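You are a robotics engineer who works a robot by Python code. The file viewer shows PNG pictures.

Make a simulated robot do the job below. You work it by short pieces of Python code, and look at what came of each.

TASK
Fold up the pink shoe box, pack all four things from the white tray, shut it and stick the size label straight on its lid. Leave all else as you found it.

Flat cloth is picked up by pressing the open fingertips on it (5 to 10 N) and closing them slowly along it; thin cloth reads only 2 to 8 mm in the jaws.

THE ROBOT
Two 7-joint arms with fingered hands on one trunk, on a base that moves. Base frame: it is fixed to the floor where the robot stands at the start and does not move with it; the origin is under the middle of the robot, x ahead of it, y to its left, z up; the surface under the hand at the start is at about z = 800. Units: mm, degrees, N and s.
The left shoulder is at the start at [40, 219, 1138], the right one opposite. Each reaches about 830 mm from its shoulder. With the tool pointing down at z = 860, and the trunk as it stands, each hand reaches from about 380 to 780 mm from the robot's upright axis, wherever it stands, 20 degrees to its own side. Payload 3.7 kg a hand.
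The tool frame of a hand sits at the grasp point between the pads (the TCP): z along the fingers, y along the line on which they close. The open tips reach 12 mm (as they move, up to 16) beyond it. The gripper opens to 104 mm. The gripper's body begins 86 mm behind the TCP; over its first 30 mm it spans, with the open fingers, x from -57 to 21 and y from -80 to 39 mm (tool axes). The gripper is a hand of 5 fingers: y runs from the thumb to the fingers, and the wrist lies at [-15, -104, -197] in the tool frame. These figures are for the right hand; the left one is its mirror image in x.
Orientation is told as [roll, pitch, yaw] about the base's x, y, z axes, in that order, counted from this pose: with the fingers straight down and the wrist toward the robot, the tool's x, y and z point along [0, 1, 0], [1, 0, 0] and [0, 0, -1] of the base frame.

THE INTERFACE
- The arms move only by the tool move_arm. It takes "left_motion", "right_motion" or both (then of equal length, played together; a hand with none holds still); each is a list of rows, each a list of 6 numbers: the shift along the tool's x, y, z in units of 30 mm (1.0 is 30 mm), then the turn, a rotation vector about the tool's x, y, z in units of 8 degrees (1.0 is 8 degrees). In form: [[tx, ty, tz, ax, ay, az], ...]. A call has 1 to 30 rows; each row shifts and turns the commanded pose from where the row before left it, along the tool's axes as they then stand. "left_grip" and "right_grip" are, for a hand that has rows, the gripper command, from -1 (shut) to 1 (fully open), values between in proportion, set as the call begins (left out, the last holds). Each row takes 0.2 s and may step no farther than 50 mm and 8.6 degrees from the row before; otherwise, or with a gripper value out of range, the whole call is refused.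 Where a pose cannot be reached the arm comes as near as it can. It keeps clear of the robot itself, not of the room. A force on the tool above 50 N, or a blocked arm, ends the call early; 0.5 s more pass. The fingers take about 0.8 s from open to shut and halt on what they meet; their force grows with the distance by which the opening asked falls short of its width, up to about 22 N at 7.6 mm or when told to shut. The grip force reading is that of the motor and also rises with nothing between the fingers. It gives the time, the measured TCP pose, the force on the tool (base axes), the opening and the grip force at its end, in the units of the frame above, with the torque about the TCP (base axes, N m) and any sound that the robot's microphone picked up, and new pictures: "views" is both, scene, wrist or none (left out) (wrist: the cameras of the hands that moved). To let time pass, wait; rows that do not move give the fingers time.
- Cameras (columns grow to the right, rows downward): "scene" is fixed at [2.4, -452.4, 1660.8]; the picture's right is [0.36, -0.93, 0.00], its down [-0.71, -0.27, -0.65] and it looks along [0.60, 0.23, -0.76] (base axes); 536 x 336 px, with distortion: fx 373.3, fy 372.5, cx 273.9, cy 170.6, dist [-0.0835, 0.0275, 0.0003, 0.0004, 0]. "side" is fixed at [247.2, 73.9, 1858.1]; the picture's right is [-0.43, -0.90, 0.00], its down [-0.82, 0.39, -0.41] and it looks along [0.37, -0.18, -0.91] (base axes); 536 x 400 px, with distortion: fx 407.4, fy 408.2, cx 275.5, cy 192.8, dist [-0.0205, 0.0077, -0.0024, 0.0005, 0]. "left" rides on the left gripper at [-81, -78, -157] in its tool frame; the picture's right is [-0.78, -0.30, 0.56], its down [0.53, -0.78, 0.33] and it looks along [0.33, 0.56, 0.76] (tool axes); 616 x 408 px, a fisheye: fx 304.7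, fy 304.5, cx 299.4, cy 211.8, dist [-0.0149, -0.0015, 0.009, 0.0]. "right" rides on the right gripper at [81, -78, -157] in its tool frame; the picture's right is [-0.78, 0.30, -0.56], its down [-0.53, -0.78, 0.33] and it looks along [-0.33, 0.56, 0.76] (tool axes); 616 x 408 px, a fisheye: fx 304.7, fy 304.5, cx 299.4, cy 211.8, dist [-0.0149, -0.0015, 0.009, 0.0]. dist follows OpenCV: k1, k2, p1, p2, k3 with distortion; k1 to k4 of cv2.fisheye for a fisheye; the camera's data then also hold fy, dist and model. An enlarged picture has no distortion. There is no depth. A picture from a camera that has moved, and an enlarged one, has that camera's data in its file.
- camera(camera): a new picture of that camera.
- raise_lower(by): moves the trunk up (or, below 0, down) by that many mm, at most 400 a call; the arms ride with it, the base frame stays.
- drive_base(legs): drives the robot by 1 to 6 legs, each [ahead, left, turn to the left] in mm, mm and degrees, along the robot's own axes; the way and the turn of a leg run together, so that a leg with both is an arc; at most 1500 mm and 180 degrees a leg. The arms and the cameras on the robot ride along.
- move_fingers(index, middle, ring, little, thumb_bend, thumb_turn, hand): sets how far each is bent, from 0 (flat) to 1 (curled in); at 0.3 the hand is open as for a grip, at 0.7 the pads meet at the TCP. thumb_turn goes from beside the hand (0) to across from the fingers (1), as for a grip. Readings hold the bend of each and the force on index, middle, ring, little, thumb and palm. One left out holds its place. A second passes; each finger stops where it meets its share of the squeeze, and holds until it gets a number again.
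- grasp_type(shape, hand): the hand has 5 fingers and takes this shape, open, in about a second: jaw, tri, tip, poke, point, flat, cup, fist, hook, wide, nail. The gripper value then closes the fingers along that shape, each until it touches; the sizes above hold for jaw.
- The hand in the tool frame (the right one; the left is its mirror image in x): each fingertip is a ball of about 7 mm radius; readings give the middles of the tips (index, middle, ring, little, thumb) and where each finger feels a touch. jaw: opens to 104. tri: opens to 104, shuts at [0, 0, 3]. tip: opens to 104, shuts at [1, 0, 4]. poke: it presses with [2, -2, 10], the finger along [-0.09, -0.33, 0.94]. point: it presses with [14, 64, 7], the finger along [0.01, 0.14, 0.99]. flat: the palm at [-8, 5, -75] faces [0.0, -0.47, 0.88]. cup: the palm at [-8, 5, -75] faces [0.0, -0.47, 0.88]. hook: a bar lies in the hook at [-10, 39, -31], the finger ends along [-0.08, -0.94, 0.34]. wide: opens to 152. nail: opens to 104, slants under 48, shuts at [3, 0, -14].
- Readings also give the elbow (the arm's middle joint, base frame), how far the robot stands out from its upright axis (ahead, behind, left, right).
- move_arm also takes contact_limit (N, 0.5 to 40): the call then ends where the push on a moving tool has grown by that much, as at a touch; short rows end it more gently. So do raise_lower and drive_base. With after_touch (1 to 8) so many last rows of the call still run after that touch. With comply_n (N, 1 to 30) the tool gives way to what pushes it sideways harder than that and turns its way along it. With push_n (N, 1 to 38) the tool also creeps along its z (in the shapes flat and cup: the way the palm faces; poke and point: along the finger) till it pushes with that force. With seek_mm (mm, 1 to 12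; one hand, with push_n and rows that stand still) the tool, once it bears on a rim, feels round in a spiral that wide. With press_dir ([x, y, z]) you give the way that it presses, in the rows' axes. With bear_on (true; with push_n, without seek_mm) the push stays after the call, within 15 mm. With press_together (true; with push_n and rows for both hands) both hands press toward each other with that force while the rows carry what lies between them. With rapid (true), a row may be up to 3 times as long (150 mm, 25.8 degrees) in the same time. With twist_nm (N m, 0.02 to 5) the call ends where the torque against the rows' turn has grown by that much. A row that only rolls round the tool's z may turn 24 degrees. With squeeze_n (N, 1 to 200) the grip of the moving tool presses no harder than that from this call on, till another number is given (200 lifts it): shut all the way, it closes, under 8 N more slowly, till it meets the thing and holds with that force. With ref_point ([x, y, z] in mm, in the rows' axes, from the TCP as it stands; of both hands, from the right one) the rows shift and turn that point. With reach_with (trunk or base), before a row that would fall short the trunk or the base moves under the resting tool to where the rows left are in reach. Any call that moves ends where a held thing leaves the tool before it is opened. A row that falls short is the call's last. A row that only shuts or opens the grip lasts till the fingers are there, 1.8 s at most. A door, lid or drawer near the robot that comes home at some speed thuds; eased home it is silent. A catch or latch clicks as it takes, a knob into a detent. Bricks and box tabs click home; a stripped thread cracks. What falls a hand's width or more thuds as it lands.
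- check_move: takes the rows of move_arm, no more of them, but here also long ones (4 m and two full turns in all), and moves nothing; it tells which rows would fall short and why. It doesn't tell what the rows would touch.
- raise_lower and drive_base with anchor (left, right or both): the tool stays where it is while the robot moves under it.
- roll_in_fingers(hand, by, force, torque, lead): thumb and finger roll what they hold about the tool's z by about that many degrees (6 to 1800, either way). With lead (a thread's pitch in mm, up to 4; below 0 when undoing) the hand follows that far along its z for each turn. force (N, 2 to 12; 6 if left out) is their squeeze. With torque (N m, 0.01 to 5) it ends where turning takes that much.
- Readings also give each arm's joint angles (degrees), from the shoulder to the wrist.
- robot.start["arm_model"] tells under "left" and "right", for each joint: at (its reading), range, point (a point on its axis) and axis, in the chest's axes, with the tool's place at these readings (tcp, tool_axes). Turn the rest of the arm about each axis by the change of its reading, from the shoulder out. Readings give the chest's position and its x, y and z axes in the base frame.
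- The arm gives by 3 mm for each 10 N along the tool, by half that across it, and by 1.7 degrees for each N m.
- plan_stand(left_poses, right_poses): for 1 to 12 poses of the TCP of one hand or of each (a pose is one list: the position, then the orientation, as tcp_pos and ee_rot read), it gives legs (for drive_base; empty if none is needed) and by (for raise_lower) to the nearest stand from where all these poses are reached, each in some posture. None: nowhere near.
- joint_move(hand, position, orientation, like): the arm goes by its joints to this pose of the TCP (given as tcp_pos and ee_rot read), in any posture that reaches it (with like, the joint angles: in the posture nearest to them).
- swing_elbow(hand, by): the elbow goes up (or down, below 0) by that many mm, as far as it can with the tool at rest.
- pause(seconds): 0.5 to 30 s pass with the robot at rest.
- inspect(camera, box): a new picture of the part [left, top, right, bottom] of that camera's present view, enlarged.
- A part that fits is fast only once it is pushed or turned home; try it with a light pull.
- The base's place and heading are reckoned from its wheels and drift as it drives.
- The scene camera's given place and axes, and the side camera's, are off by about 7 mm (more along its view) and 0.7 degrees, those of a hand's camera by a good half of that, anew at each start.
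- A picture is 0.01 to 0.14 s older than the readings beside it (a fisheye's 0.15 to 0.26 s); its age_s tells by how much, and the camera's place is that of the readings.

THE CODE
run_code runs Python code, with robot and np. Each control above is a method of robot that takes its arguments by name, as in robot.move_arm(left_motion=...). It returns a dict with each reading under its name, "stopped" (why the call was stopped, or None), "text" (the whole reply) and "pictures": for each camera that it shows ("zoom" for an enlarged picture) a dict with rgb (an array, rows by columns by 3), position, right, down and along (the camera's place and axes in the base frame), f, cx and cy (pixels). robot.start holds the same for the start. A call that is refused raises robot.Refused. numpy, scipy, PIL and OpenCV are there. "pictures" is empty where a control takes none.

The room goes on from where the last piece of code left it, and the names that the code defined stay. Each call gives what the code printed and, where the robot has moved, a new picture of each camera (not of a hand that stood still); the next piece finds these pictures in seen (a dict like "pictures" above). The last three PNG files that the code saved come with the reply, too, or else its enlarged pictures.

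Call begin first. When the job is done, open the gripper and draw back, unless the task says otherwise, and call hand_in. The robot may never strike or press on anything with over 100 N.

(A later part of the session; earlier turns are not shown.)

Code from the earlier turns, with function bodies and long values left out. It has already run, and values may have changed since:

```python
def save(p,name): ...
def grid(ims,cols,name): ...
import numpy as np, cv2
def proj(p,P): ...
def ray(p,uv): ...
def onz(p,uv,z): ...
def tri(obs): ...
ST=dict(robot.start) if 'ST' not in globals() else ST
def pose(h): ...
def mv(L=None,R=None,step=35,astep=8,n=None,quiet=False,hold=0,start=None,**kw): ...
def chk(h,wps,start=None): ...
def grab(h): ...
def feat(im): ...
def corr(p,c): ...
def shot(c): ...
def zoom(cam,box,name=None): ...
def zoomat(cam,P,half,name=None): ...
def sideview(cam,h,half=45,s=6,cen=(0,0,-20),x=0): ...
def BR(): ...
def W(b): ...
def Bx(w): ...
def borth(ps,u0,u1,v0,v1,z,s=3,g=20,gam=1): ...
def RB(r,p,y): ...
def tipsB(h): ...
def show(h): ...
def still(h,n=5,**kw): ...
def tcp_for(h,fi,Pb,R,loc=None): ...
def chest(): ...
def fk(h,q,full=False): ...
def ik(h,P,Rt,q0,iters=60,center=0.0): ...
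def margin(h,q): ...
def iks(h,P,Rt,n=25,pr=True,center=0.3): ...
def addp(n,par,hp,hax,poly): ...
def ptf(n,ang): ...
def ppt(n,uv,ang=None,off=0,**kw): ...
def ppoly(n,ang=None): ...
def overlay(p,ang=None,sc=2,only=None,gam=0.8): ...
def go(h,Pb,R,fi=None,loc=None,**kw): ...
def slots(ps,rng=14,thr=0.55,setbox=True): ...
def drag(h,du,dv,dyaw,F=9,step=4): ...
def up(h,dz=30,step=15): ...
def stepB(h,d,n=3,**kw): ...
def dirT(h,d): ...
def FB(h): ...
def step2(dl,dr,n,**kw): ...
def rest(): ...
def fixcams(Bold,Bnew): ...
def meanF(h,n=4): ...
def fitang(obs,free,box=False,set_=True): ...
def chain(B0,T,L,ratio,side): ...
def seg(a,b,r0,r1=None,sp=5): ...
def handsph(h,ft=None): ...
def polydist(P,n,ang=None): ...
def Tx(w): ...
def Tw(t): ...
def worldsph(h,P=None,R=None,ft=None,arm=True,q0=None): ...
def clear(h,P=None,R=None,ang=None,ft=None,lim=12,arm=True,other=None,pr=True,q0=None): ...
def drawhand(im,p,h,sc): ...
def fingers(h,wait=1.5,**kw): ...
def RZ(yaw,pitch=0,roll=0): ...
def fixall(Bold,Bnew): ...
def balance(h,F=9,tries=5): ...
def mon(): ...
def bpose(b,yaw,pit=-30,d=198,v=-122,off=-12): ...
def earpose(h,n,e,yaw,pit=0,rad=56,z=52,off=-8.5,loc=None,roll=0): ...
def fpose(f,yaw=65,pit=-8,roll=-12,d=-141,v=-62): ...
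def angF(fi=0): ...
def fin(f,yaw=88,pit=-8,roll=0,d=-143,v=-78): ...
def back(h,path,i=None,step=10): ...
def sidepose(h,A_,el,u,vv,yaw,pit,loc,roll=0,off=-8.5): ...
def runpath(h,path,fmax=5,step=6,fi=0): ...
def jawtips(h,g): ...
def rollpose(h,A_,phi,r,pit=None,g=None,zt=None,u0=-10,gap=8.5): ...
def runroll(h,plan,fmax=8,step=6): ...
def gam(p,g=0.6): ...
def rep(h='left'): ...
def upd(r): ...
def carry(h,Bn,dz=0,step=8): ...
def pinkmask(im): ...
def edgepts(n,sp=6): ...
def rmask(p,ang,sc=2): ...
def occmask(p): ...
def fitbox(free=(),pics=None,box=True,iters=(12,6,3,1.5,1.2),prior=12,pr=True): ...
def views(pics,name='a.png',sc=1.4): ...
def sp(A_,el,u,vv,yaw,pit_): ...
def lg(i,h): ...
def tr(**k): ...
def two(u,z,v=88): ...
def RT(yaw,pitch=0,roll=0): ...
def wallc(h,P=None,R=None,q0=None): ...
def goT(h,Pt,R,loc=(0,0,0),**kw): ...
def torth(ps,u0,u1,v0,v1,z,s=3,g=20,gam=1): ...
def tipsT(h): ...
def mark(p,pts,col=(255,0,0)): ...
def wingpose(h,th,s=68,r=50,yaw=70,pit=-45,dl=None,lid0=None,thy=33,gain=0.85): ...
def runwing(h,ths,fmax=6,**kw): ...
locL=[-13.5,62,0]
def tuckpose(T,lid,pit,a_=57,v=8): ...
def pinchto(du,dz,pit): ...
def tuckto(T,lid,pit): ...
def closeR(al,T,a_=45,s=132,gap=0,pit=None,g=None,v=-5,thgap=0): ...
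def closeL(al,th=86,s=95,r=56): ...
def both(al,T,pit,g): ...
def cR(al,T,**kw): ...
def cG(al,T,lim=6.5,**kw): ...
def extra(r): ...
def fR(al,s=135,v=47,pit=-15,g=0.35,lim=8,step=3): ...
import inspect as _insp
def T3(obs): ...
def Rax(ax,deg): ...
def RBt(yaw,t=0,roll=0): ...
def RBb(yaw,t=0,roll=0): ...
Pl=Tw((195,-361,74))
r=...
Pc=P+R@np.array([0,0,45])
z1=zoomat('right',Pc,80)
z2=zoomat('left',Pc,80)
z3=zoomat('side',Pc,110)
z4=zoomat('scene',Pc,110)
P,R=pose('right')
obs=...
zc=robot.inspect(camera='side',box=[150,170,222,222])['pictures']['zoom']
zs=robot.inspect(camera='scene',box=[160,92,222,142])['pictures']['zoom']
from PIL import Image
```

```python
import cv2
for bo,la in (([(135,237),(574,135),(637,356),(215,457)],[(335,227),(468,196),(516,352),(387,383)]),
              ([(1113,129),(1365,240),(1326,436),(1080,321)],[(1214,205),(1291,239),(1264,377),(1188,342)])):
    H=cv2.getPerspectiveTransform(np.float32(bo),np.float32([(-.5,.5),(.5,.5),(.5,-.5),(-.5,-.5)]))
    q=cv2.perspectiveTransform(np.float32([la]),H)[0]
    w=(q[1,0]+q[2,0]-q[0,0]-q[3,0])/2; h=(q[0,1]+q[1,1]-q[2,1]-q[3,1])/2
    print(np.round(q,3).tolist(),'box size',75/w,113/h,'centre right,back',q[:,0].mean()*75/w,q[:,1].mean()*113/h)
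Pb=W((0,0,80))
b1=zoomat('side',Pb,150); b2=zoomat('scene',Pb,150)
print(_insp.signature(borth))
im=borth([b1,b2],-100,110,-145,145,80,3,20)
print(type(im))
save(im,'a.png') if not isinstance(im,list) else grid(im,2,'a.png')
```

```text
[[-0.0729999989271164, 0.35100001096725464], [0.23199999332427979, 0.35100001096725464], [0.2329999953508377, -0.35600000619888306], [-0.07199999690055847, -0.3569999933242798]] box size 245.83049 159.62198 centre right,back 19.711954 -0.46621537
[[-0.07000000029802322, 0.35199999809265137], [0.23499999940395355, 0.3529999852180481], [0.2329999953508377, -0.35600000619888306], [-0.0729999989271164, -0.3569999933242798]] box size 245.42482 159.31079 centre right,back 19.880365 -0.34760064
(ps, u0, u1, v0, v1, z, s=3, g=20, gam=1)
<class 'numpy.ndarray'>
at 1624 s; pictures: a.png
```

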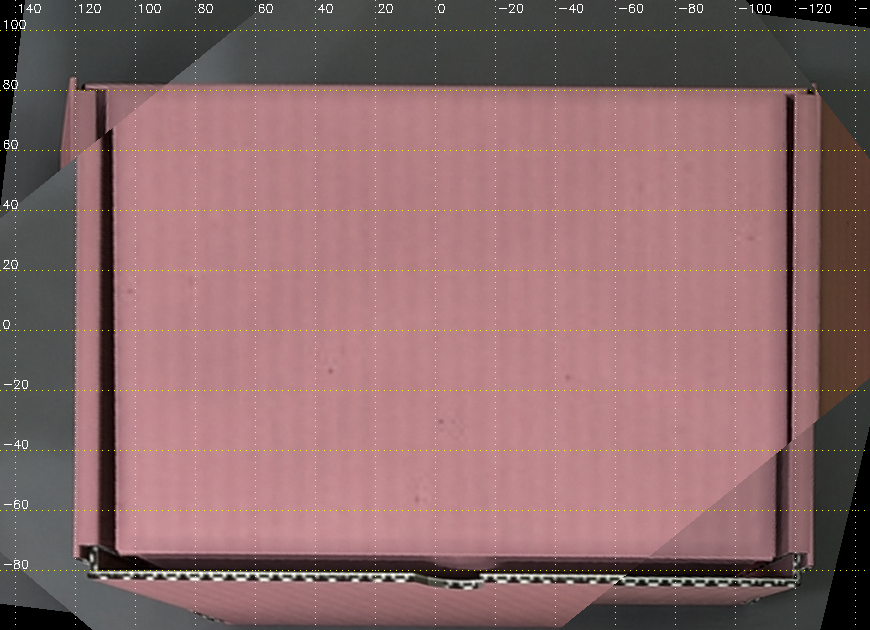

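```python
farE=np.array([-0.6,-5.0,104.5])   # middle of label's far edge, tool frame
def poseLab(u,v,z,t,yaw=0,roll=0):
    Rr=RBb(yaw,t,roll); return W((u,v,z))-Rr@farE,Rr
wps=[(Tw((150,-350,190)),RBt(0)),(Tw((40,-200,210)),RBt(-4,10)),poseLab(59.5,-22.5,130,21.5)]
print(chk('right',wps+[poseLab(59.5,-22.5,80,21.5)])['text'])
for w in wps:
    r=mv(R=[w],step=18,astep=4)
    print(r['stopped'],ST['right_finger forces'],ST['right_joint angles'])
    if r['stopped']: raise Exception('stop')
rest()
P,R=pose('right'); print(Bx(P),np.round(tipsB('right'),1))
Pc=W((10,-22,120))
z1=zoomat('right',Pc,110); z2=zoomat('left',Pc,110); z3=zoomat('side',Pc,160); z4=zoomat('scene',Pc,160)
grid([z['rgb'] for z in (z1,z2,z3,z4)],2,'a.png')
```

```text
every row is in reach
right fingertips at the last pose, as now bent (base frame): [[396.0, -184.0, 908.0], [401.0, -166.0, 908.0], [349.0, -132.0, 942.0], [348.0, -119.0, 946.0], [401.0, -177.0, 918.0]]
every row is in reach
right fingertips at the last pose, as now bent (base frame): [[396.0, -184.0, 908.0], [401.0, -166.0, 908.0], [349.0, -132.0, 942.0], [348.0, -119.0, 946.0], [401.0, -177.0, 918.0]]
right pos [ 547.5 -520.6  990. ] rot [-11.2  90.  158.1] F [-0.4 -0.6 -0.4] ff [2.8 3.  0.  0.1 5.8 0. ] open 0.0
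None [2.8, 3.0, 0.0, 0.1, 5.8, 0.0] [106.3, 46.2, -122.0, 93.3, 44.1, -40.9, -101.7]
right pos [ 465.8 -352.5 1012. ] rot [  0.5  80.  166. ] F [-0.4 -0.2  0.2] ff [2.8 3.1 0.  0.  5.8 0.1] open 0.0
   off [-1.   0.6  2. ]
None [2.8, 3.1, 0.0, 0.0, 5.8, 0.1] [112.3, 31.2, -115.0, 111.8, 57.7, -69.2, -84.7]
right pos [ 398.7 -176.4  962.1] rot [ -0.4  68.5 161.5] F [ 0.7 -0.5 -0.6] ff [2.6 2.8 0.  0.  5.6 0. ] open 0.0
   off [ 1.1 -2.4 -1.5]
None [2.6, 2.8, 0.0, 0.0, 5.6, 0.0] [105.9, 2.7, -106.4, 103.8, 71.6, -81.9, -67.3]
[-37.6 -24.8 162.2] [[ -36.5  -33.6  154.4]
 [ -36.5  -16.6  155.5]
 [ -96.8   -0.4  190.3]
 [-101.7   11.3  193.8]
 [ -33.   -25.1  166.1]]
at 1631 s; pictures: scene, right, side, a.png
```

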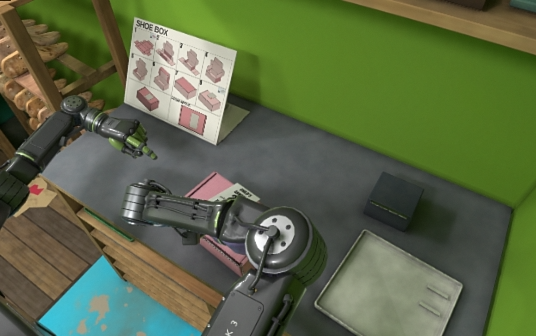

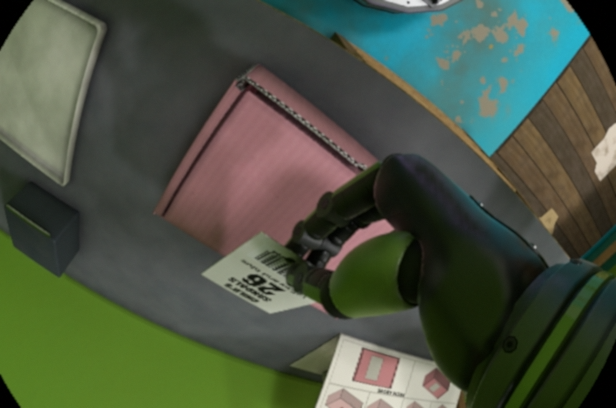

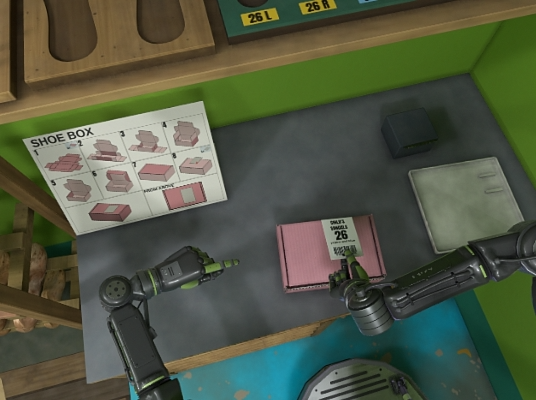

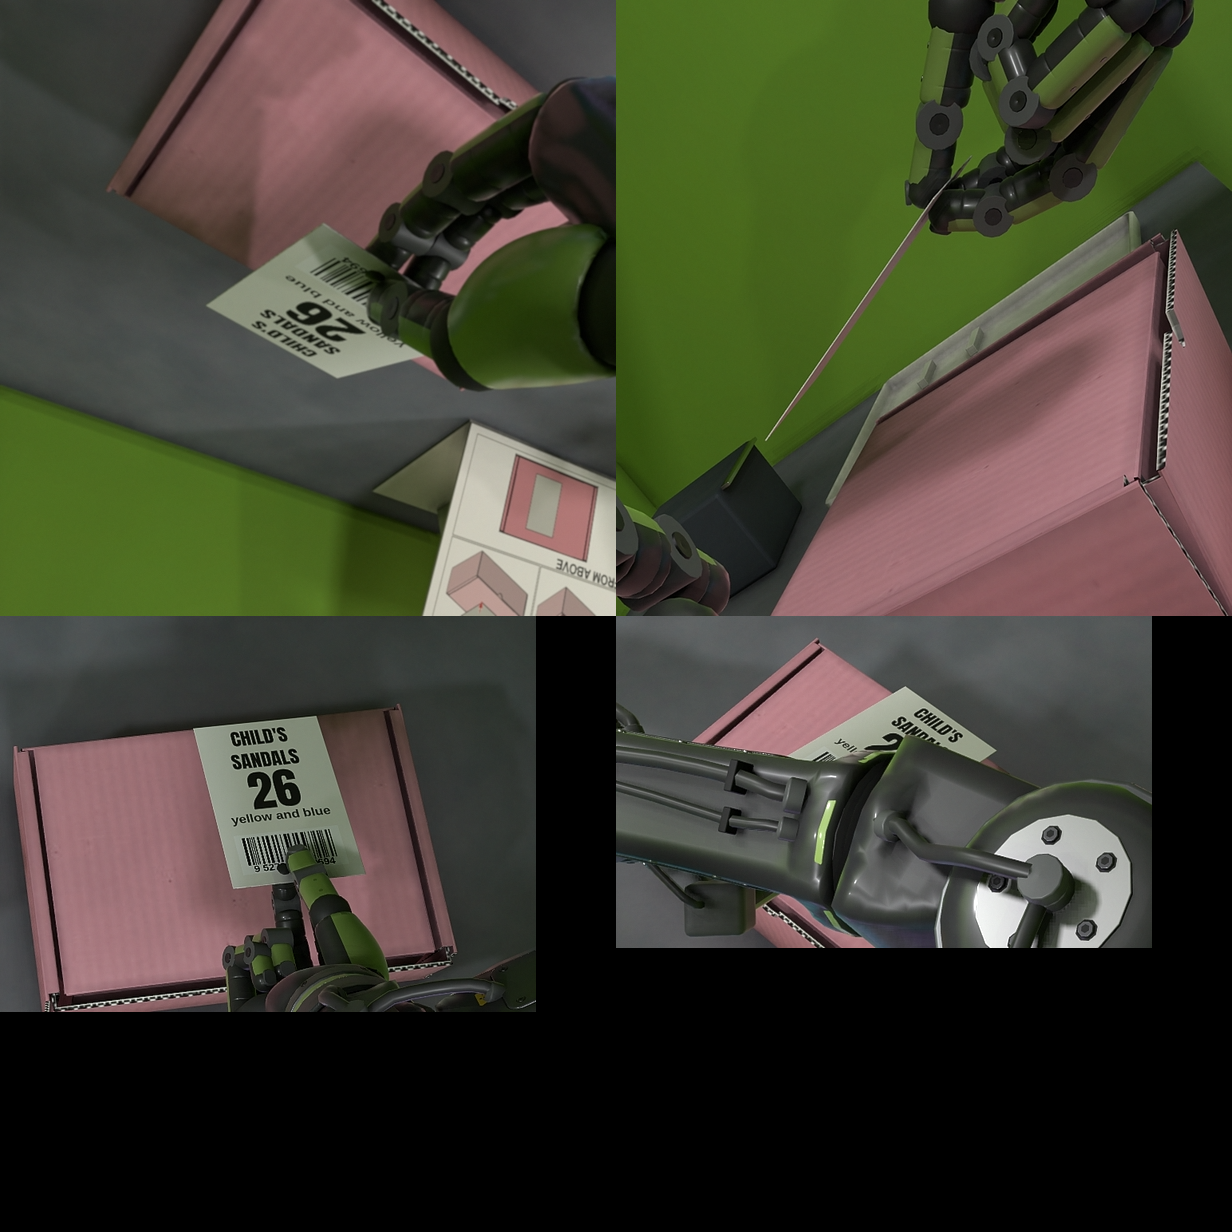

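```python
nV=BR()@np.array([0,1,0.]) if np.shape(BR())==(3,3) else None
def onv(p,uv,v): 
    o,d=ray(p,uv) if isinstance(ray(p,uv),tuple) else (np.array(p['position']),ray(p,uv))
    P0=W((0,v,0)); t=((P0-o)@nV)/(d@nV); return np.round(Bx(o+t*d),1)
print('PIP c',onv(z2,(456,181),-8),'PIP low',onv(z2,(470,198),-10),'DIP low',onv(z2,(388,233),-10),'tip low',onv(z2,(318,234),-16),'FL',onv(z2,(150,440),12.5))
r=mv(R=[poseLab(59.5,-22.5,92,21.5)],step=6,contact_limit=3)
rest()
P,R=pose('right'); print(Bx(P),Bx(P+R@farE),np.round(BR().T@R,3))
Pc=W((10,-22,95))
z1=zoomat('right',Pc,110); z2=zoomat('left',Pc,90); z3=zoomat('side',W((0,0,80)),150); z4=zoomat('scene',Pc,160)
grid([z['rgb'] for z in (z1,z2,z3,z4)],2,'a.png')
save(borth([z3],-100,110,-145,145,90,4,20),'b.png')
```

```text
PIP c [[-81.3  -8.  135.6]] PIP low [[-82.  -10.  127.7]] DIP low [[-53.5 -10.  134.6]] tip low [[-31.1 -16.  148.8]] FL [[ 63.   12.5 126.5]]
right pos [ 397.5 -173.4  926.6] rot [  0.   68.6 161.3] F [-0.9 -0.3 -0.4] ff [2.6 2.8 0.1 0.1 5.6 0. ] open 0.0
[-39.7 -22.5 126.9] [ 59.4 -22.7  93.4] [[-0.  -0.4  0.9]
 [-1.   0.  -0. ]
 [-0.  -0.9 -0.4]]
at 1634 s; pictures: scene, right, side, a.png, b.png
```

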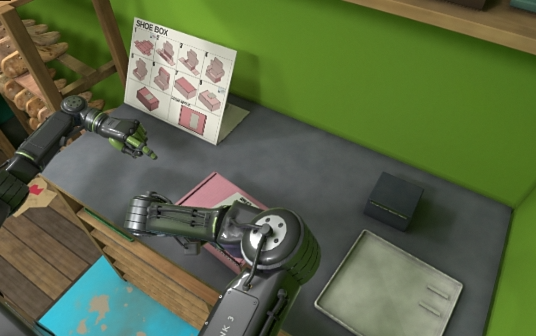

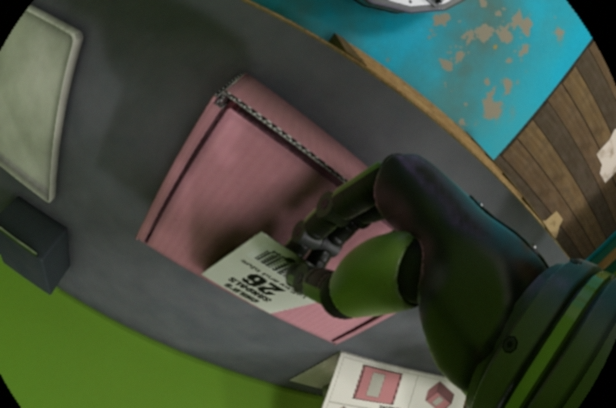

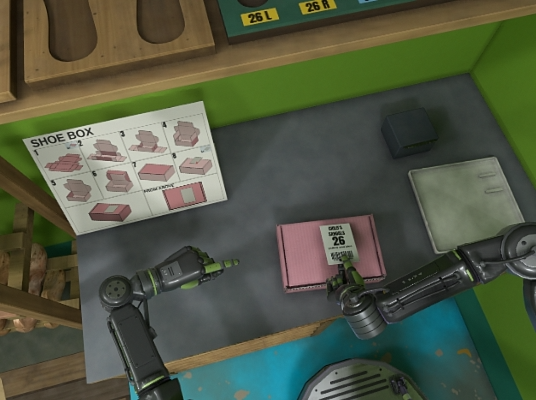

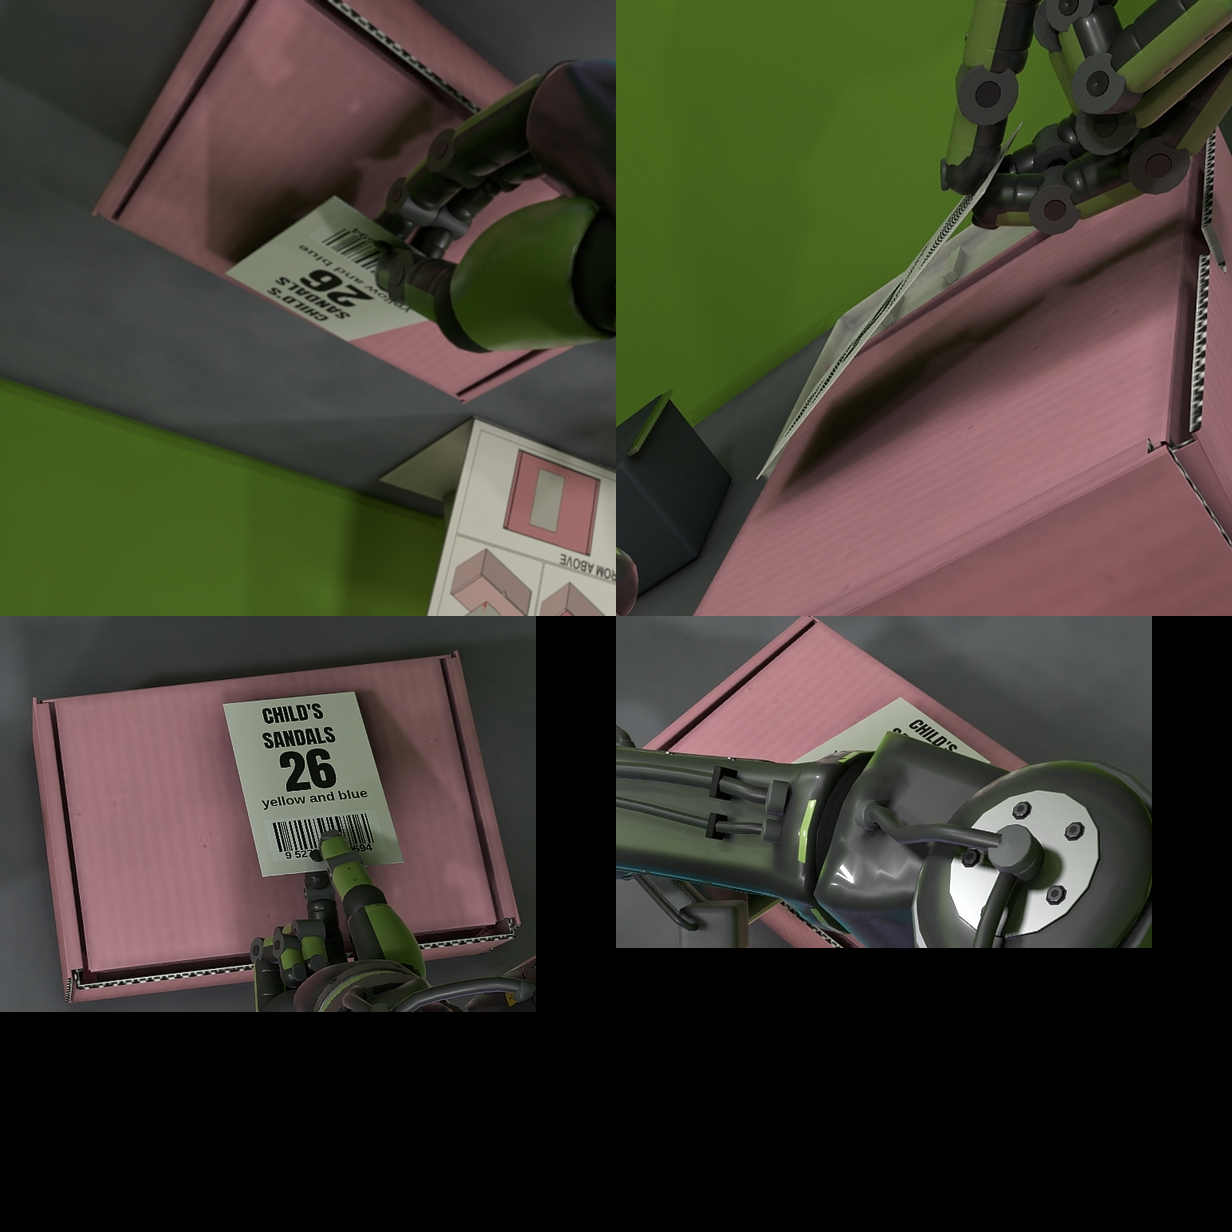

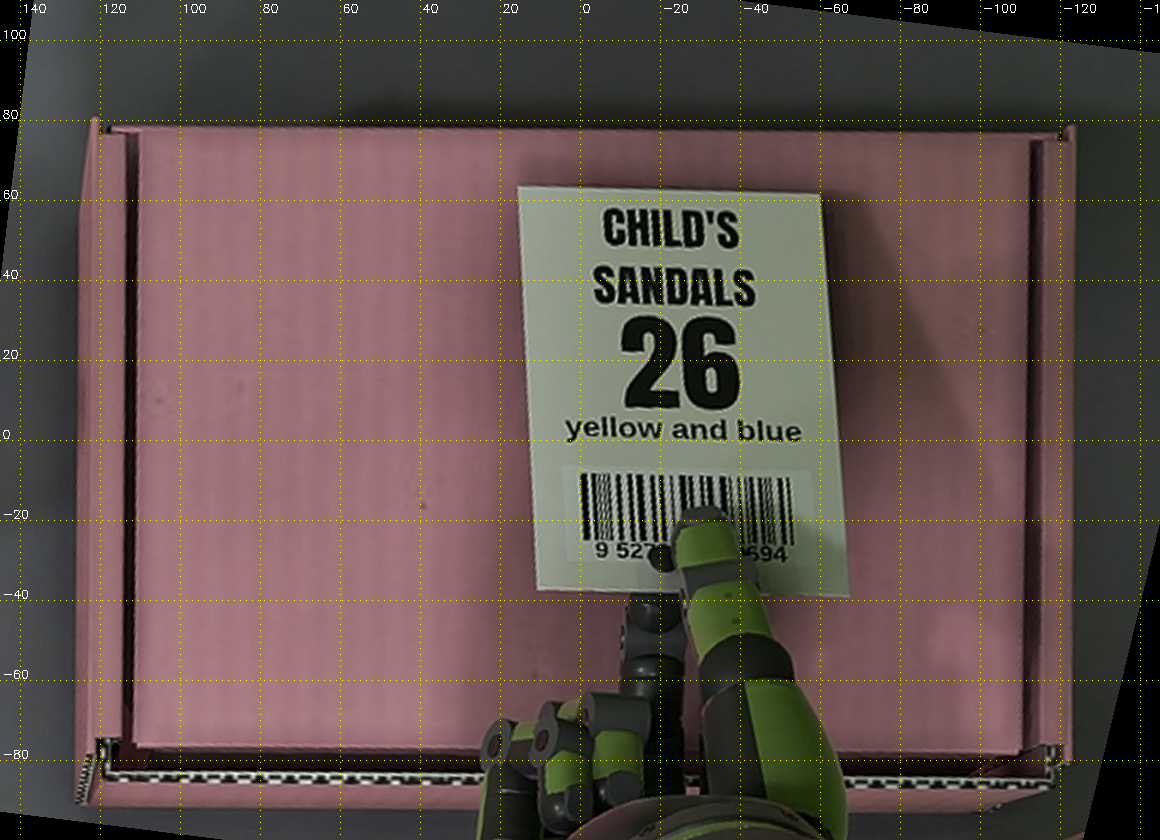

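```python
from scipy.ndimage import map_coordinates, gaussian_filter
def rdir(p,uv):
    d=np.array(p['along'])+np.array(p['right'])*(uv[0]-p['cx'])/p['f']+np.array(p['down'])*(uv[1]-p['cy'])/p['f']
    return d/np.linalg.norm(d)
def efit(p,a,b,ch='g',w=4,trim=0.08,sign=0):
    im=p['rgb'].astype(float)
    I={'g':im[...,1],'r':im[...,0],'rg':im[...,0]-im[...,1]}[ch]
    I=gaussian_filter(I,0.7)
    a=np.array(a,float); b=np.array(b,float); t=(b-a)/np.linalg.norm(b-a); n=np.array([-t[1],t[0]])
    pts=[]; s=np.arange(-w,w+.01,0.1)
    for f in np.linspace(trim,1-trim,60):
        c=a+(b-a)*f; xy=c[None]+s[:,None]*n[None]
        v=map_coordinates(I,[xy[:,1],xy[:,0]],order=3,mode='nearest'); g=np.gradient(v)
        g=np.abs(g) if sign==0 else g*sign
        pts.append(xy[np.argmax(g)])
    pts=np.array(pts); keep=np.ones(len(pts),bool)
    for it in range(4):
        m=pts[keep].mean(0); d=np.linalg.svd(pts[keep]-m)[2][0]; e=(pts-m)@np.array([-d[1],d[0]])
        keep=np.abs(e)<max(0.3,2*np.std(e[keep]))
    return m+d*((a-m)@d), m+d*((b-m)@d), float(np.std(e[keep])), int(keep.sum())
def pn(p,l): 
    n=np.cross(rdir(p,l[0]),rdir(p,l[1])); return n/np.linalg.norm(n)
def ldir(n1,n2):
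    d=BR().T@np.cross(n1,n2); d/=np.linalg.norm(d); d*=np.sign(d[1]); return 'yaw %.2f  left end up %.2f'%(-np.degrees(np.arctan2(d[0],d[1])),np.degrees(np.arcsin(d[2])))
a1=efit(z1,(226,273),(350,341),'g',3,0.15); a3=efit(z3,(223,88),(355,75),'g',3)
l1=efit(z1,(117,221),(456,396),'rg',4); l3=efit(z3,(55,84),(441,42),'rg',4)
for x in (a1,a3,l1,l3): print(np.round(x[0],1),np.round(x[1],1),x[2:],)
print('label far',ldir(pn(z1,a1),pn(z3,a3))); print('lid back',ldir(pn(z1,l1),pn(z3,l3)))
n1=efit(z1,(334,197),(378,223),'g',3,0.1); n3=efit(z3,(262,261),(404,246),'g',3)
print(n1[2:],n3[2:],'label near',ldir(pn(z1,n1),pn(z3,n3)))
# rigid fit of the label to the side camera alone
from scipy.optimize import least_squares
def inter(l,m):
    A=np.array([l[1]-l[0],m[0]-m[1]]).T; t=np.linalg.solve(A,m[0]-l[0]); return l[0]+t[0]*(l[1]-l[0])
eL=efit(z3,(223,88),(262,261),'g',3); eR=efit(z3,(355,75),(404,246),'g',3)
c3=[inter(a3,eL),inter(a3,eR),inter(n3,eR),inter(n3,eL)]
LM=np.array([(0,37.6,0),(0,-37.6,0),(-113,-37.6,0),(-113,37.6,0)])
def lab(x): 
    Rm=Rax([0,0,1],x[3])@Rax([0,1,0],x[4])@Rax([1,0,0],x[5]); return [W(x[:3]+Rm@m) for m in LM]
def res(x):
    c=lab(x); e=[(np.ravel(proj(z3,c[i]))-c3[i]) for i in range(4)]
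    e+=[(np.ravel(proj(z1,c[i]))-np.array(uv)-x[6:8])*0.5 for i,uv in ((0,(350,341)),(1,(226,273)),(2,(334,197)))]
    return np.concatenate(e+[x[6:8]*0.02])
s=least_squares(res,[60,-22,92,0,18,0,0,0]); print(np.round(s.x,2),np.round(s.fun,1))
```

```text
[225.9 273.1] [350.5 340.1] (1.9381201242719825, 60)
[222.9  87.4] [355.   74.9] (0.08520347018794464, 60)
[116.6 221.8] [455.8 396.5] (1.799035943908223, 60)
[54.8 82.1] [440.7  39.2] (0.09318309589016932, 60)
label far yaw -1.52  left end up -0.08
lid back yaw -0.60  left end up -0.41
(0.08540610804338931, 60) (1.0741126116618198, 56) label near yaw -0.03  left end up 3.42
[ 61.  -21.2  94.6  -0.3  17.7   1.2  -4.9   0.6] [ 0.3  0.6 -0.7 -0.3  0.1 -0.1  0.5 -0.4 -0.6 -0.1 -0.5  0.1  1.1 -0.1 -0.1  0. ]
at 1634 s; pictures: none, as the robot has not moved
```

```python
r=mv(R=[poseLab(57.5,-25,88,25,0.3)],step=3,astep=1.5,contact_limit=3)
RLp=RZ(-70,-25)
print(locL)
go('left',(30,90,170),RLp,loc=locL)
go('left',(50,-25,118),RLp,loc=locL,step=20,contact_limit=4)
rest()
P,R=pose('right'); print(Bx(P),Bx(P+R@farE),np.round(tipsB('left')[0],1))
Pc=W((15,-25,92))
z1=zoomat('right',Pc,90); z2=zoomat('left',Pc,90); z3=zoomat('side',W((0,0,80)),150); z4=zoomat('scene',Pc,160)
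grid([z['rgb'] for z in (z1,z2,z3,z4)],2,'a.png')
```

```text
right pos [ 396.1 -176.9  926.7] rot [  0.5  65.  163. ] F [ 0.1 -0.2 -0.7] ff [2.6 2.9 0.1 0.1 5.6 0.1] open 0.0
[-13.5, 62, 0]
[-39.  -26.6 126.6] [ 57.7 -24.9  86.6] [ 48.6 -24.3 119.1]
at 1642 s; pictures: scene, right, left, side, a.png
```

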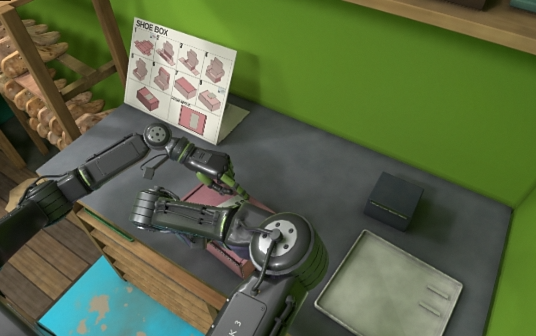

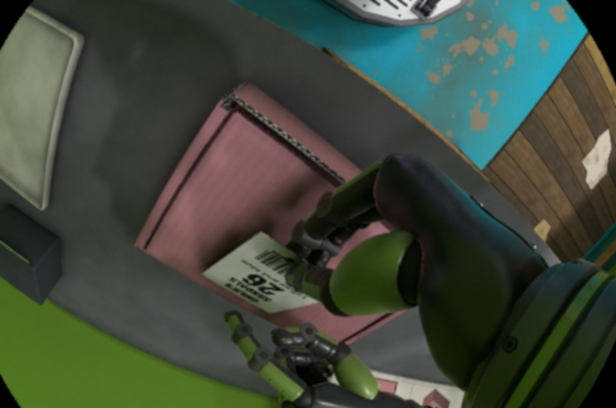

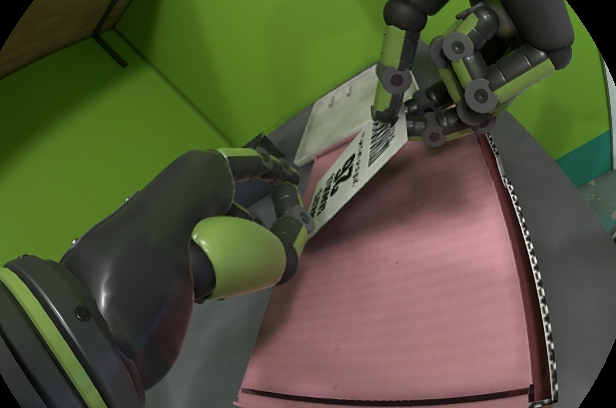

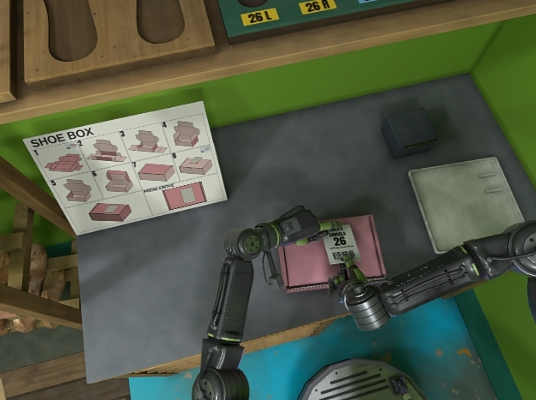

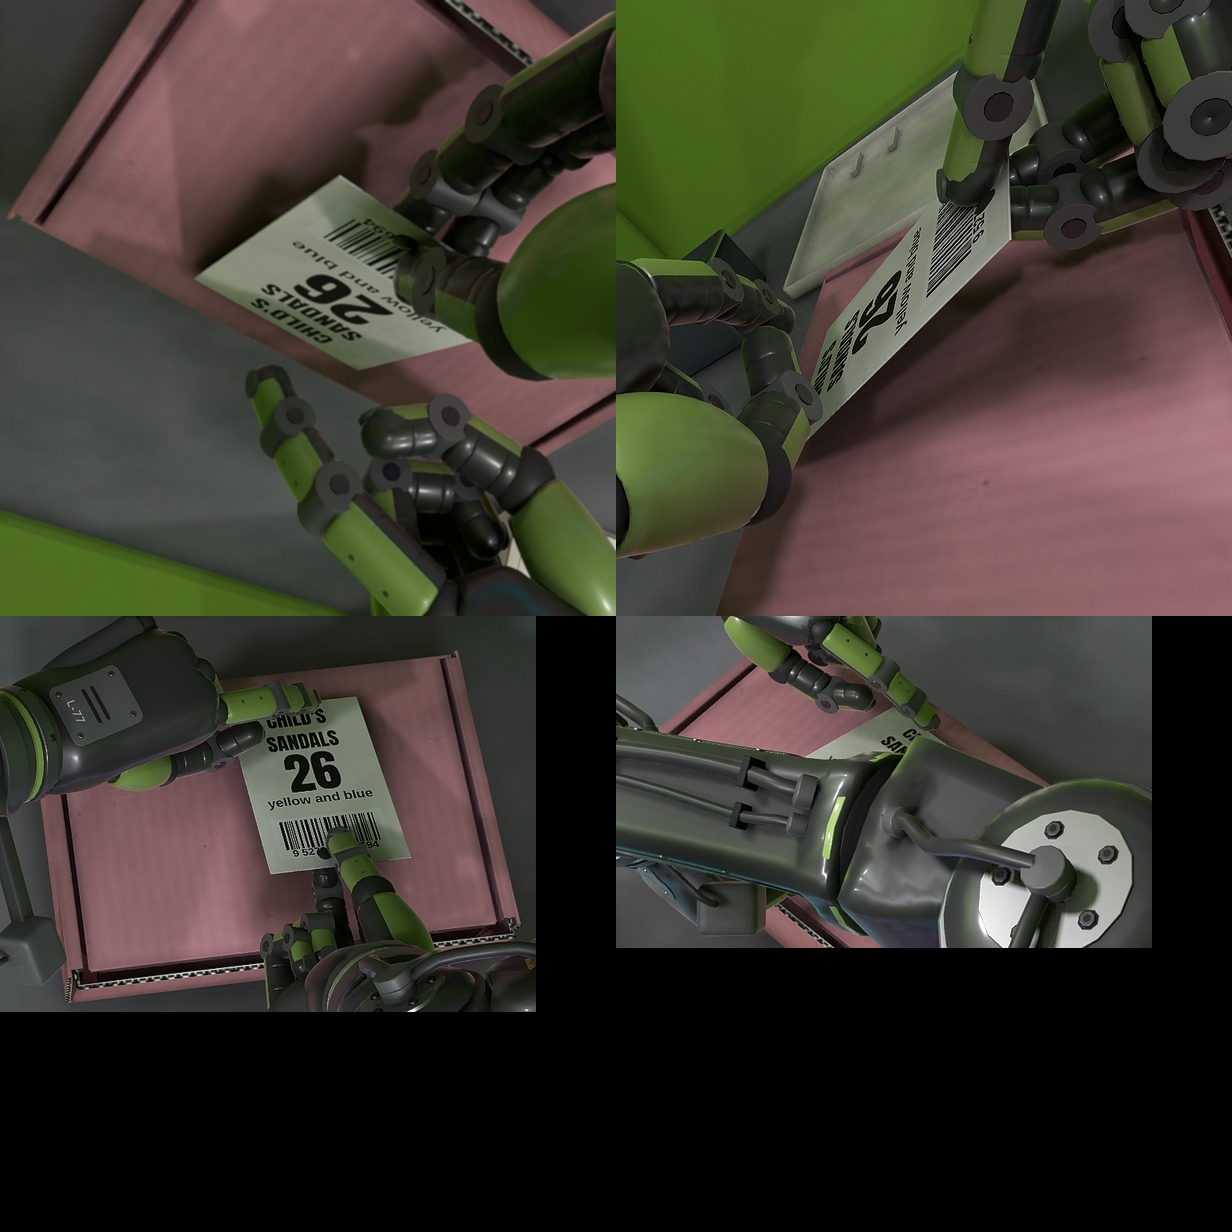

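```python
RLp=RZ(-70,-6)
Pl_,_=pose('left')
print(chk('left',[(W((50,-25,118))-RLp@np.array(locL),RLp),(W((50,-25,88))-RLp@np.array(locL),RLp)])['text'])
go('left',(50,-25,116),RLp,loc=locL,step=10,astep=4,contact_limit=4)
r=mv(R=[poseLab(57.5,-25,82.5,25,0.3)],step=1.5,astep=1.5,contact_limit=2)
rest()
P,R=pose('right'); print(Bx(P),Bx(P+R@farE),np.round(tipsB('left'),1),ST['left_joint angles'])
Pc=W((25,-25,88))
z1=zoomat('right',Pc,70); z2=zoomat('left',Pc,70); z3=zoomat('side',W((0,0,80)),150); z4=zoomat('scene',Pc,160)
grid([gam(z['rgb'],0.7) for z in (z1,z2,z3,z4)],2,'a.png')
```

```text
every row is in reach
left fingertips at the last pose, as now bent (base frame): [[482.0, -206.0, 887.0], [503.0, -131.0, 937.0], [519.0, -127.0, 943.0], [531.0, -126.0, 947.0], [477.0, -172.0, 911.0]]
every row is in reach
left fingertips at the last pose, as now bent (base frame): [[482.0, -206.0, 887.0], [503.0, -131.0, 937.0], [519.0, -127.0, 943.0], [531.0, -126.0, 947.0], [477.0, -172.0, 911.0]]
right pos [ 395.9 -177.6  922. ] rot [  1.2  64.9 162.8] F [-0.3  0.  -0.9] ff [2.9 2.6 0.  0.1 5.5 0. ] open 0.0
[-40.2 -26.9 122.1] [ 56.6 -26.3  82.3] [[ 51.2 -26.6 114.1]
 [ 47.6  51.8 163.1]
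 [ 61.1  59.6 169.6]
 [ 73.2  64.7 173.2]
 [ 36.    4.  137.2]] [67.3, 27.9, -57.1, 72.0, 93.0, -71.8, -45.0]
at 1645 s; pictures: scene, right, left, side, a.png
```

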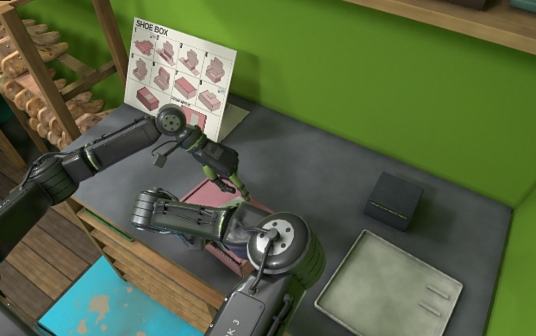

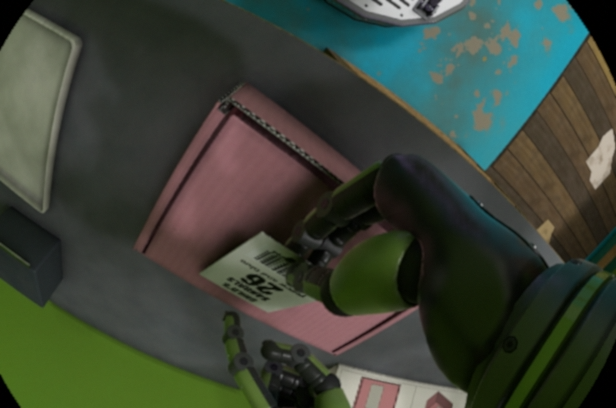

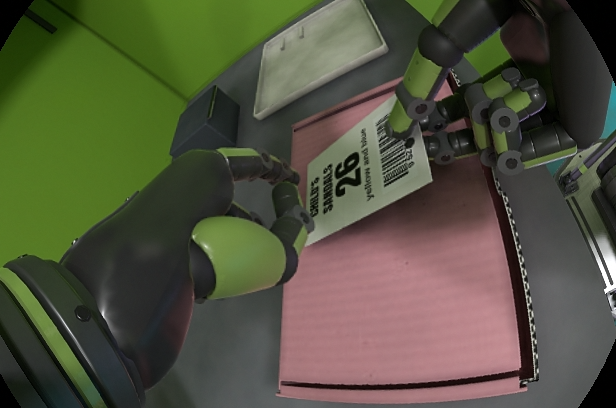

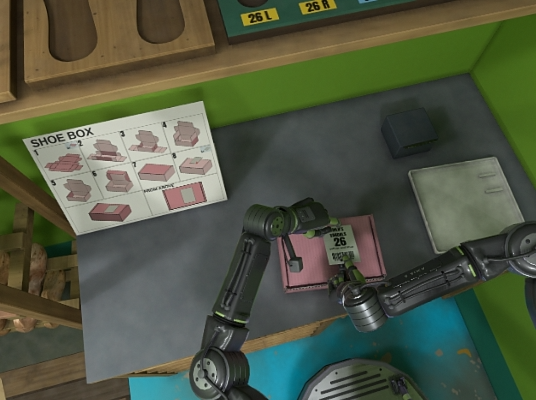

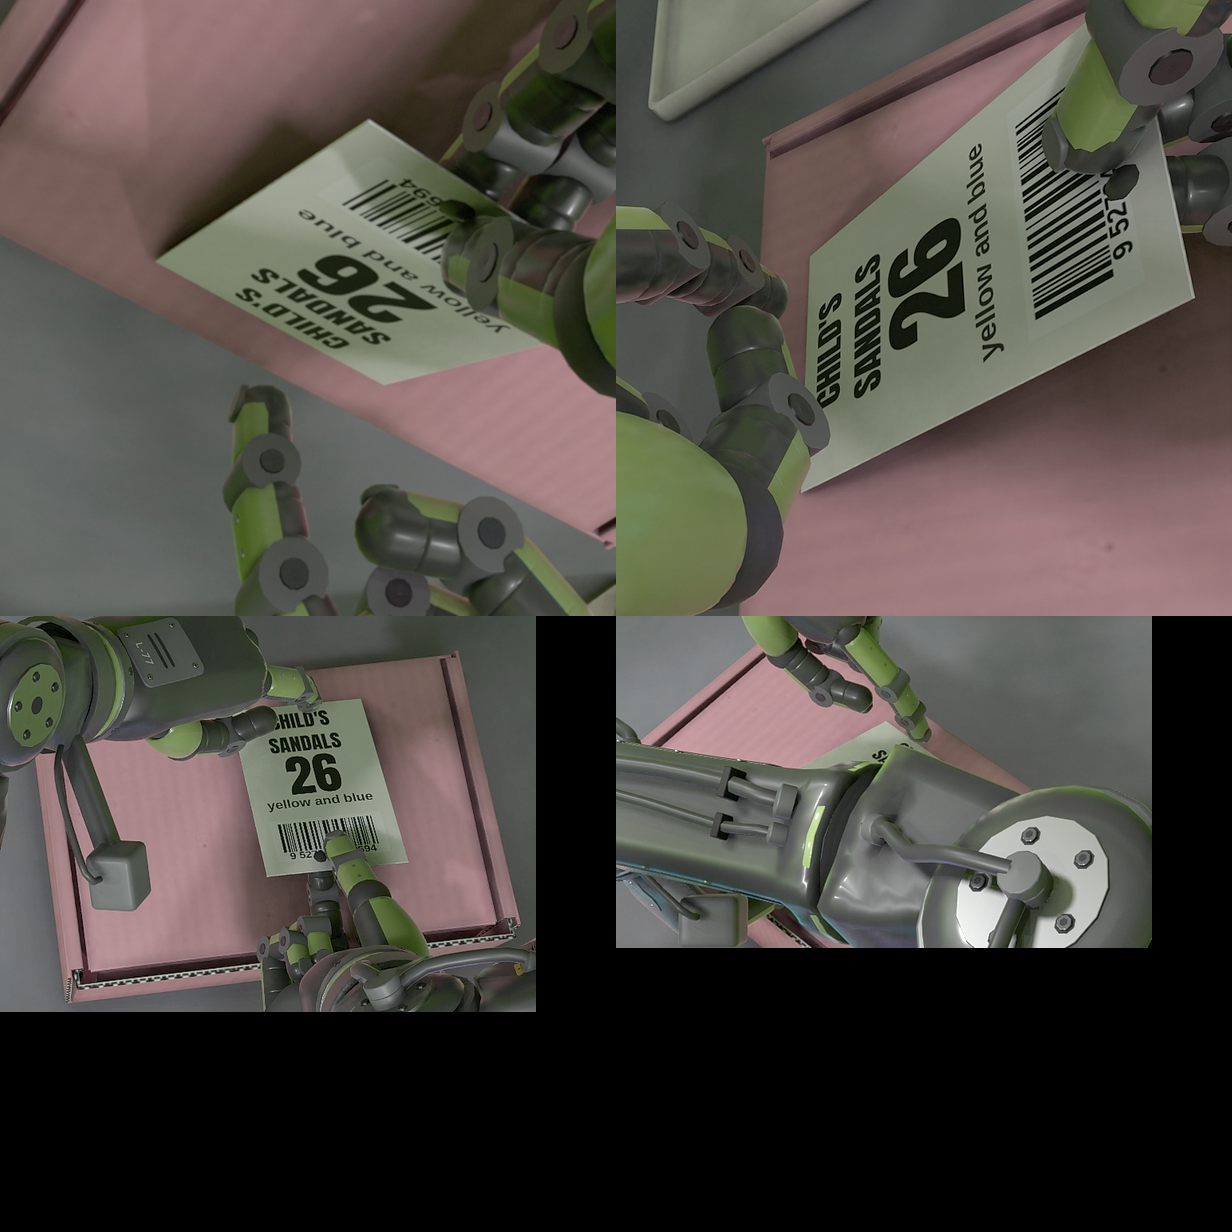

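```python
def lineB(p,l,z):
    a,b=[Bx(onz(p,l[i],800+z)) for i in (0,1)]
    d=(a-b)[:2]; d*=np.sign(d[1]); return np.round(a,1),np.round(b,1),'yaw %.2f'%(-np.degrees(np.arctan2(d[0],d[1])))
try:
    print(onz(z1,(157,260),882))
except Exception as e: print(e)
for nm,p,a,b in (('R far',z1,(157,260),(386,384)),('R back',z1,(0,233),(600,541)),('S far',z3,(325,86),(361,83)),('S back',z3,(270,59),(441,39)),('L far',z2,(810,257),(804,400)),):
    if nm=='L far': a,b=(194,257),(190,380)
    l=efit(p,a,b,'rg',4); print(nm,l[2:],lineB(p,l,82))
print('L corners',Bx(onz(z2,(194,257),882)),Bx(onz(z2,(186,492),882)),'lid back R',Bx(onz(z2,(151,160),882)),Bx(onz(z2,(126,610),882)))
save(np.hstack([borth([z1],20,100,-130,130,82,3,20),borth([z3],20,100,-130,130,82,3,20)]),'a.png')
```

```text
[[ 479.6 -240.7  882. ]]
Traceback (most recent call last):
  File "code199", line 10, in <module>
    l=efit(p,a,b,'rg',4); print(nm,l[2:],lineB(p,l,82))
                                         ~~~~~^^^^^^^^
  File "code199", line 4, in lineB
    d=(a-b)[:2]; d*=np.sign(d[1]); return np.round(a,1),np.round(b,1),'yaw %.2f'%(-np.degrees(np.arctan2(d[0],d[1])))
                            ~^^^
IndexError: index 1 is out of bounds for axis 0 with size 1
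at 1645 s; pictures: none, as the robot has not moved
```

```python
def oB(p,uv,z): return Bx(np.ravel(onz(p,uv,800+z)))
def lineB(p,l,z):
    a,b=[oB(p,l[i],z) for i in (0,1)]
    d=(a-b)[:2]; d=d*np.sign(d[1]); return np.round(a,1),np.round(b,1),'yaw %.2f'%(-np.degrees(np.arctan2(d[0],d[1])))
for nm,p,a,b in (('R far',z1,(157,260),(386,384)),('R back',z1,(0,233),(600,541)),('S far',z3,(325,86),(361,83)),('S back',z3,(270,59),(441,39)),('L far',z2,(194,257),(190,380)),):
    l=efit(p,a,b,'rg',4); print(nm,l[2:],lineB(p,l,82))
print('L corners',oB(z2,(194,257),82),oB(z2,(186,492),82),'lid back',oB(z2,(151,160),82),oB(z2,(126,610),82))
save(np.vstack([borth([z],20,100,-130,130,82,4,20) for z in (z1,z2,z3)]),'a.png')
```

```text
R far (0.11008334388709859, 59) (array([ 60.4, -60.4,  82. ]), array([61.1, 15.6, 82. ]), 'yaw -0.56')
R back (0.13678702288934316, 55) (array([ 78.7, -96.7,  82. ]), array([ 78.5, 117.8,  82. ]), 'yaw 0.04')
S far (0.08472273560479744, 60) (array([ 60.4, -44. ,  82. ]), array([ 59.9, -64.8,  82. ]), 'yaw -1.27')
S back (0.15678711988377164, 46) (array([ 80.6, -15.7,  82. ]), array([  79.7, -116. ,   82. ]), 'yaw -0.50')
L far (0.11326877439144027, 60) (array([ 58.7, -63. ,  82. ]), array([ 59.2, -21.1,  82. ]), 'yaw -0.71')
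L corners [ 58.4 -62.8  82. ] [59.  12.1 82. ] lid back [  77.2 -111.    82. ] [76.7 40.5 82. ]
at 1645 s; pictures: a.png
```

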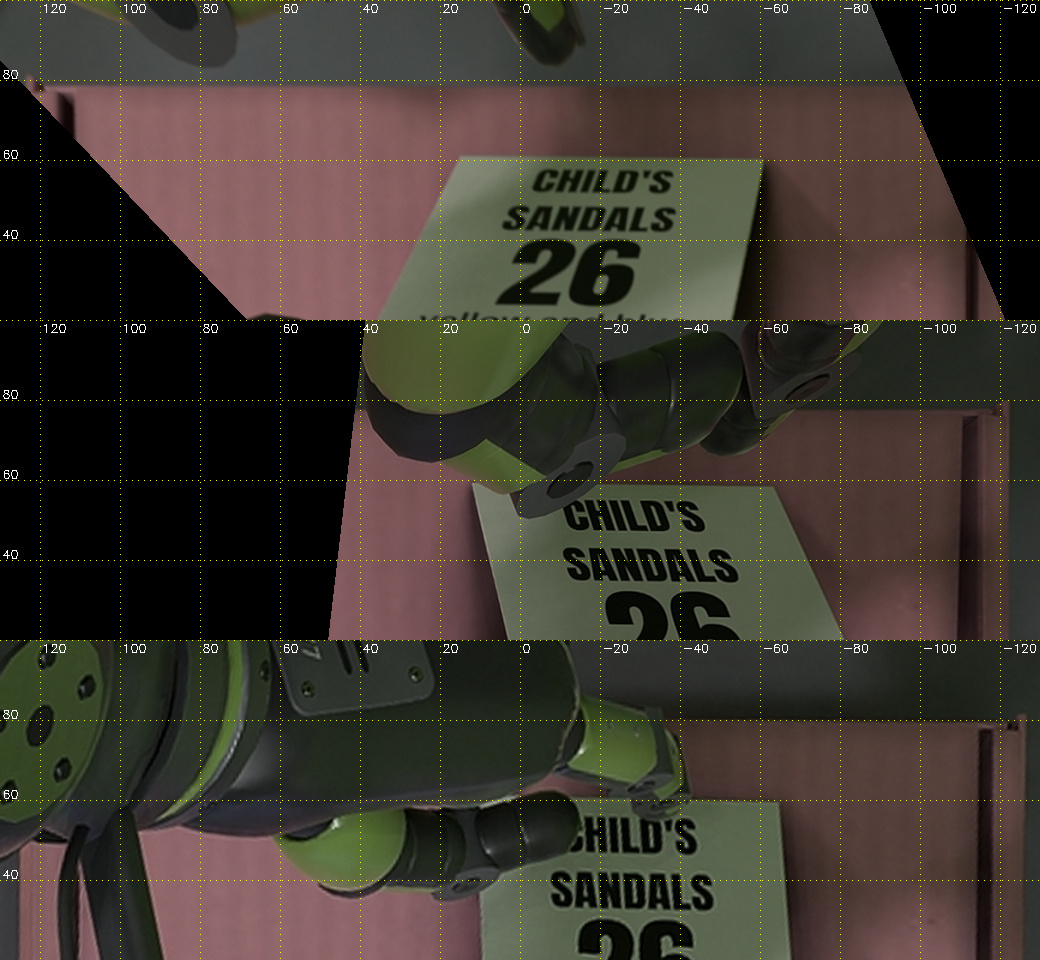

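```python
r=mv(R=[poseLab(57.5,-25,87,25,0.3)],step=1.5,astep=1.5,contact_limit=2)
if r['stopped']: raise Exception('stuck?')
r=mv(R=[poseLab(56.5,-21.5,87,25,1.0)],step=1.5,astep=0.5,contact_limit=2)
r=mv(R=[poseLab(56.5,-21.5,82.5,25,1.0)],step=1.5,astep=1.5,contact_limit=2)
rest()
P,R=pose('right'); print(Bx(P),Bx(P+R@farE))
Pc=W((25,-25,88))
z1=zoomat('right',Pc,70); z2=zoomat('left',Pc,70); z3=zoomat('side',W((0,0,80)),150)
def uvB(p,q): return np.ravel(proj(p,W(q)))
def eB(p,q0,q1,w=8,z=82):
    l=efit(p,uvB(p,(q0[0],q0[1],z)),uvB(p,(q1[0],q1[1],z)),'rg',w); return l[2:],lineB(p,l,z)
print('R far',eB(z1,(59.5,-55),(59.5,15))); print('R back',eB(z1,(78.6,-90),(78.6,110)))
print('S far',eB(z3,(59.5,-42),(59.5,-60),4)); print('S back',eB(z3,(80.5,-40),(79.7,-112),4))
print('L far',eB(z2,(58,-58),(58,-22)))
save(np.vstack([borth([z],20,100,-130,130,82,4,20) for z in (z1,z2,z3)]),'a.png')
```

```text
right pos [ 395.9 -176.4  925.5] rot [ -0.4  65.  161.4] F [ 1.3 -0.1 -0.7] ff [3.  2.4 0.  0.  5.5 0. ] open 0.0
right pos [ 396.4 -173.9  926.2] rot [ -0.1  64.9 162.6] F [-0.5  0.6 -0.4] ff [2.9 2.4 0.  0.  5.4 0. ] open 0.0
right pos [ 397.1 -174.7  922.8] rot [ -0.1  64.9 162.6] F [-0.7 -0.6  0. ] ff [3.  2.3 0.  0.  5.5 0. ] open 0.0
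[-39.9 -23.9 123. ] [ 56.8 -21.3  83.2]
R far ((0.10583186457205897, 60), (array([ 61.8, -54.6,  82. ]), array([62.3, 15.9, 82. ]), 'yaw -0.34'))
R back ((0.13379823570601532, 55), (array([ 77.9, -90.1,  82. ]), array([ 77.8, 109.6,  82. ]), 'yaw 0.04'))
S far ((0.06106357942243703, 60), (array([ 62. , -42.1,  82. ]), array([ 61.8, -60.1,  82. ]), 'yaw -0.83'))
S back ((0.1222152284780617, 58), (array([ 80.4, -39.8,  82. ]), array([  79.8, -111.8,   82. ]), 'yaw -0.45'))
L far ((0.10064785978766483, 60), (array([ 60.7, -59.2,  82. ]), array([ 60.8, -23. ,  82. ]), 'yaw -0.24'))
at 1649 s; pictures: scene, side, a.png
```

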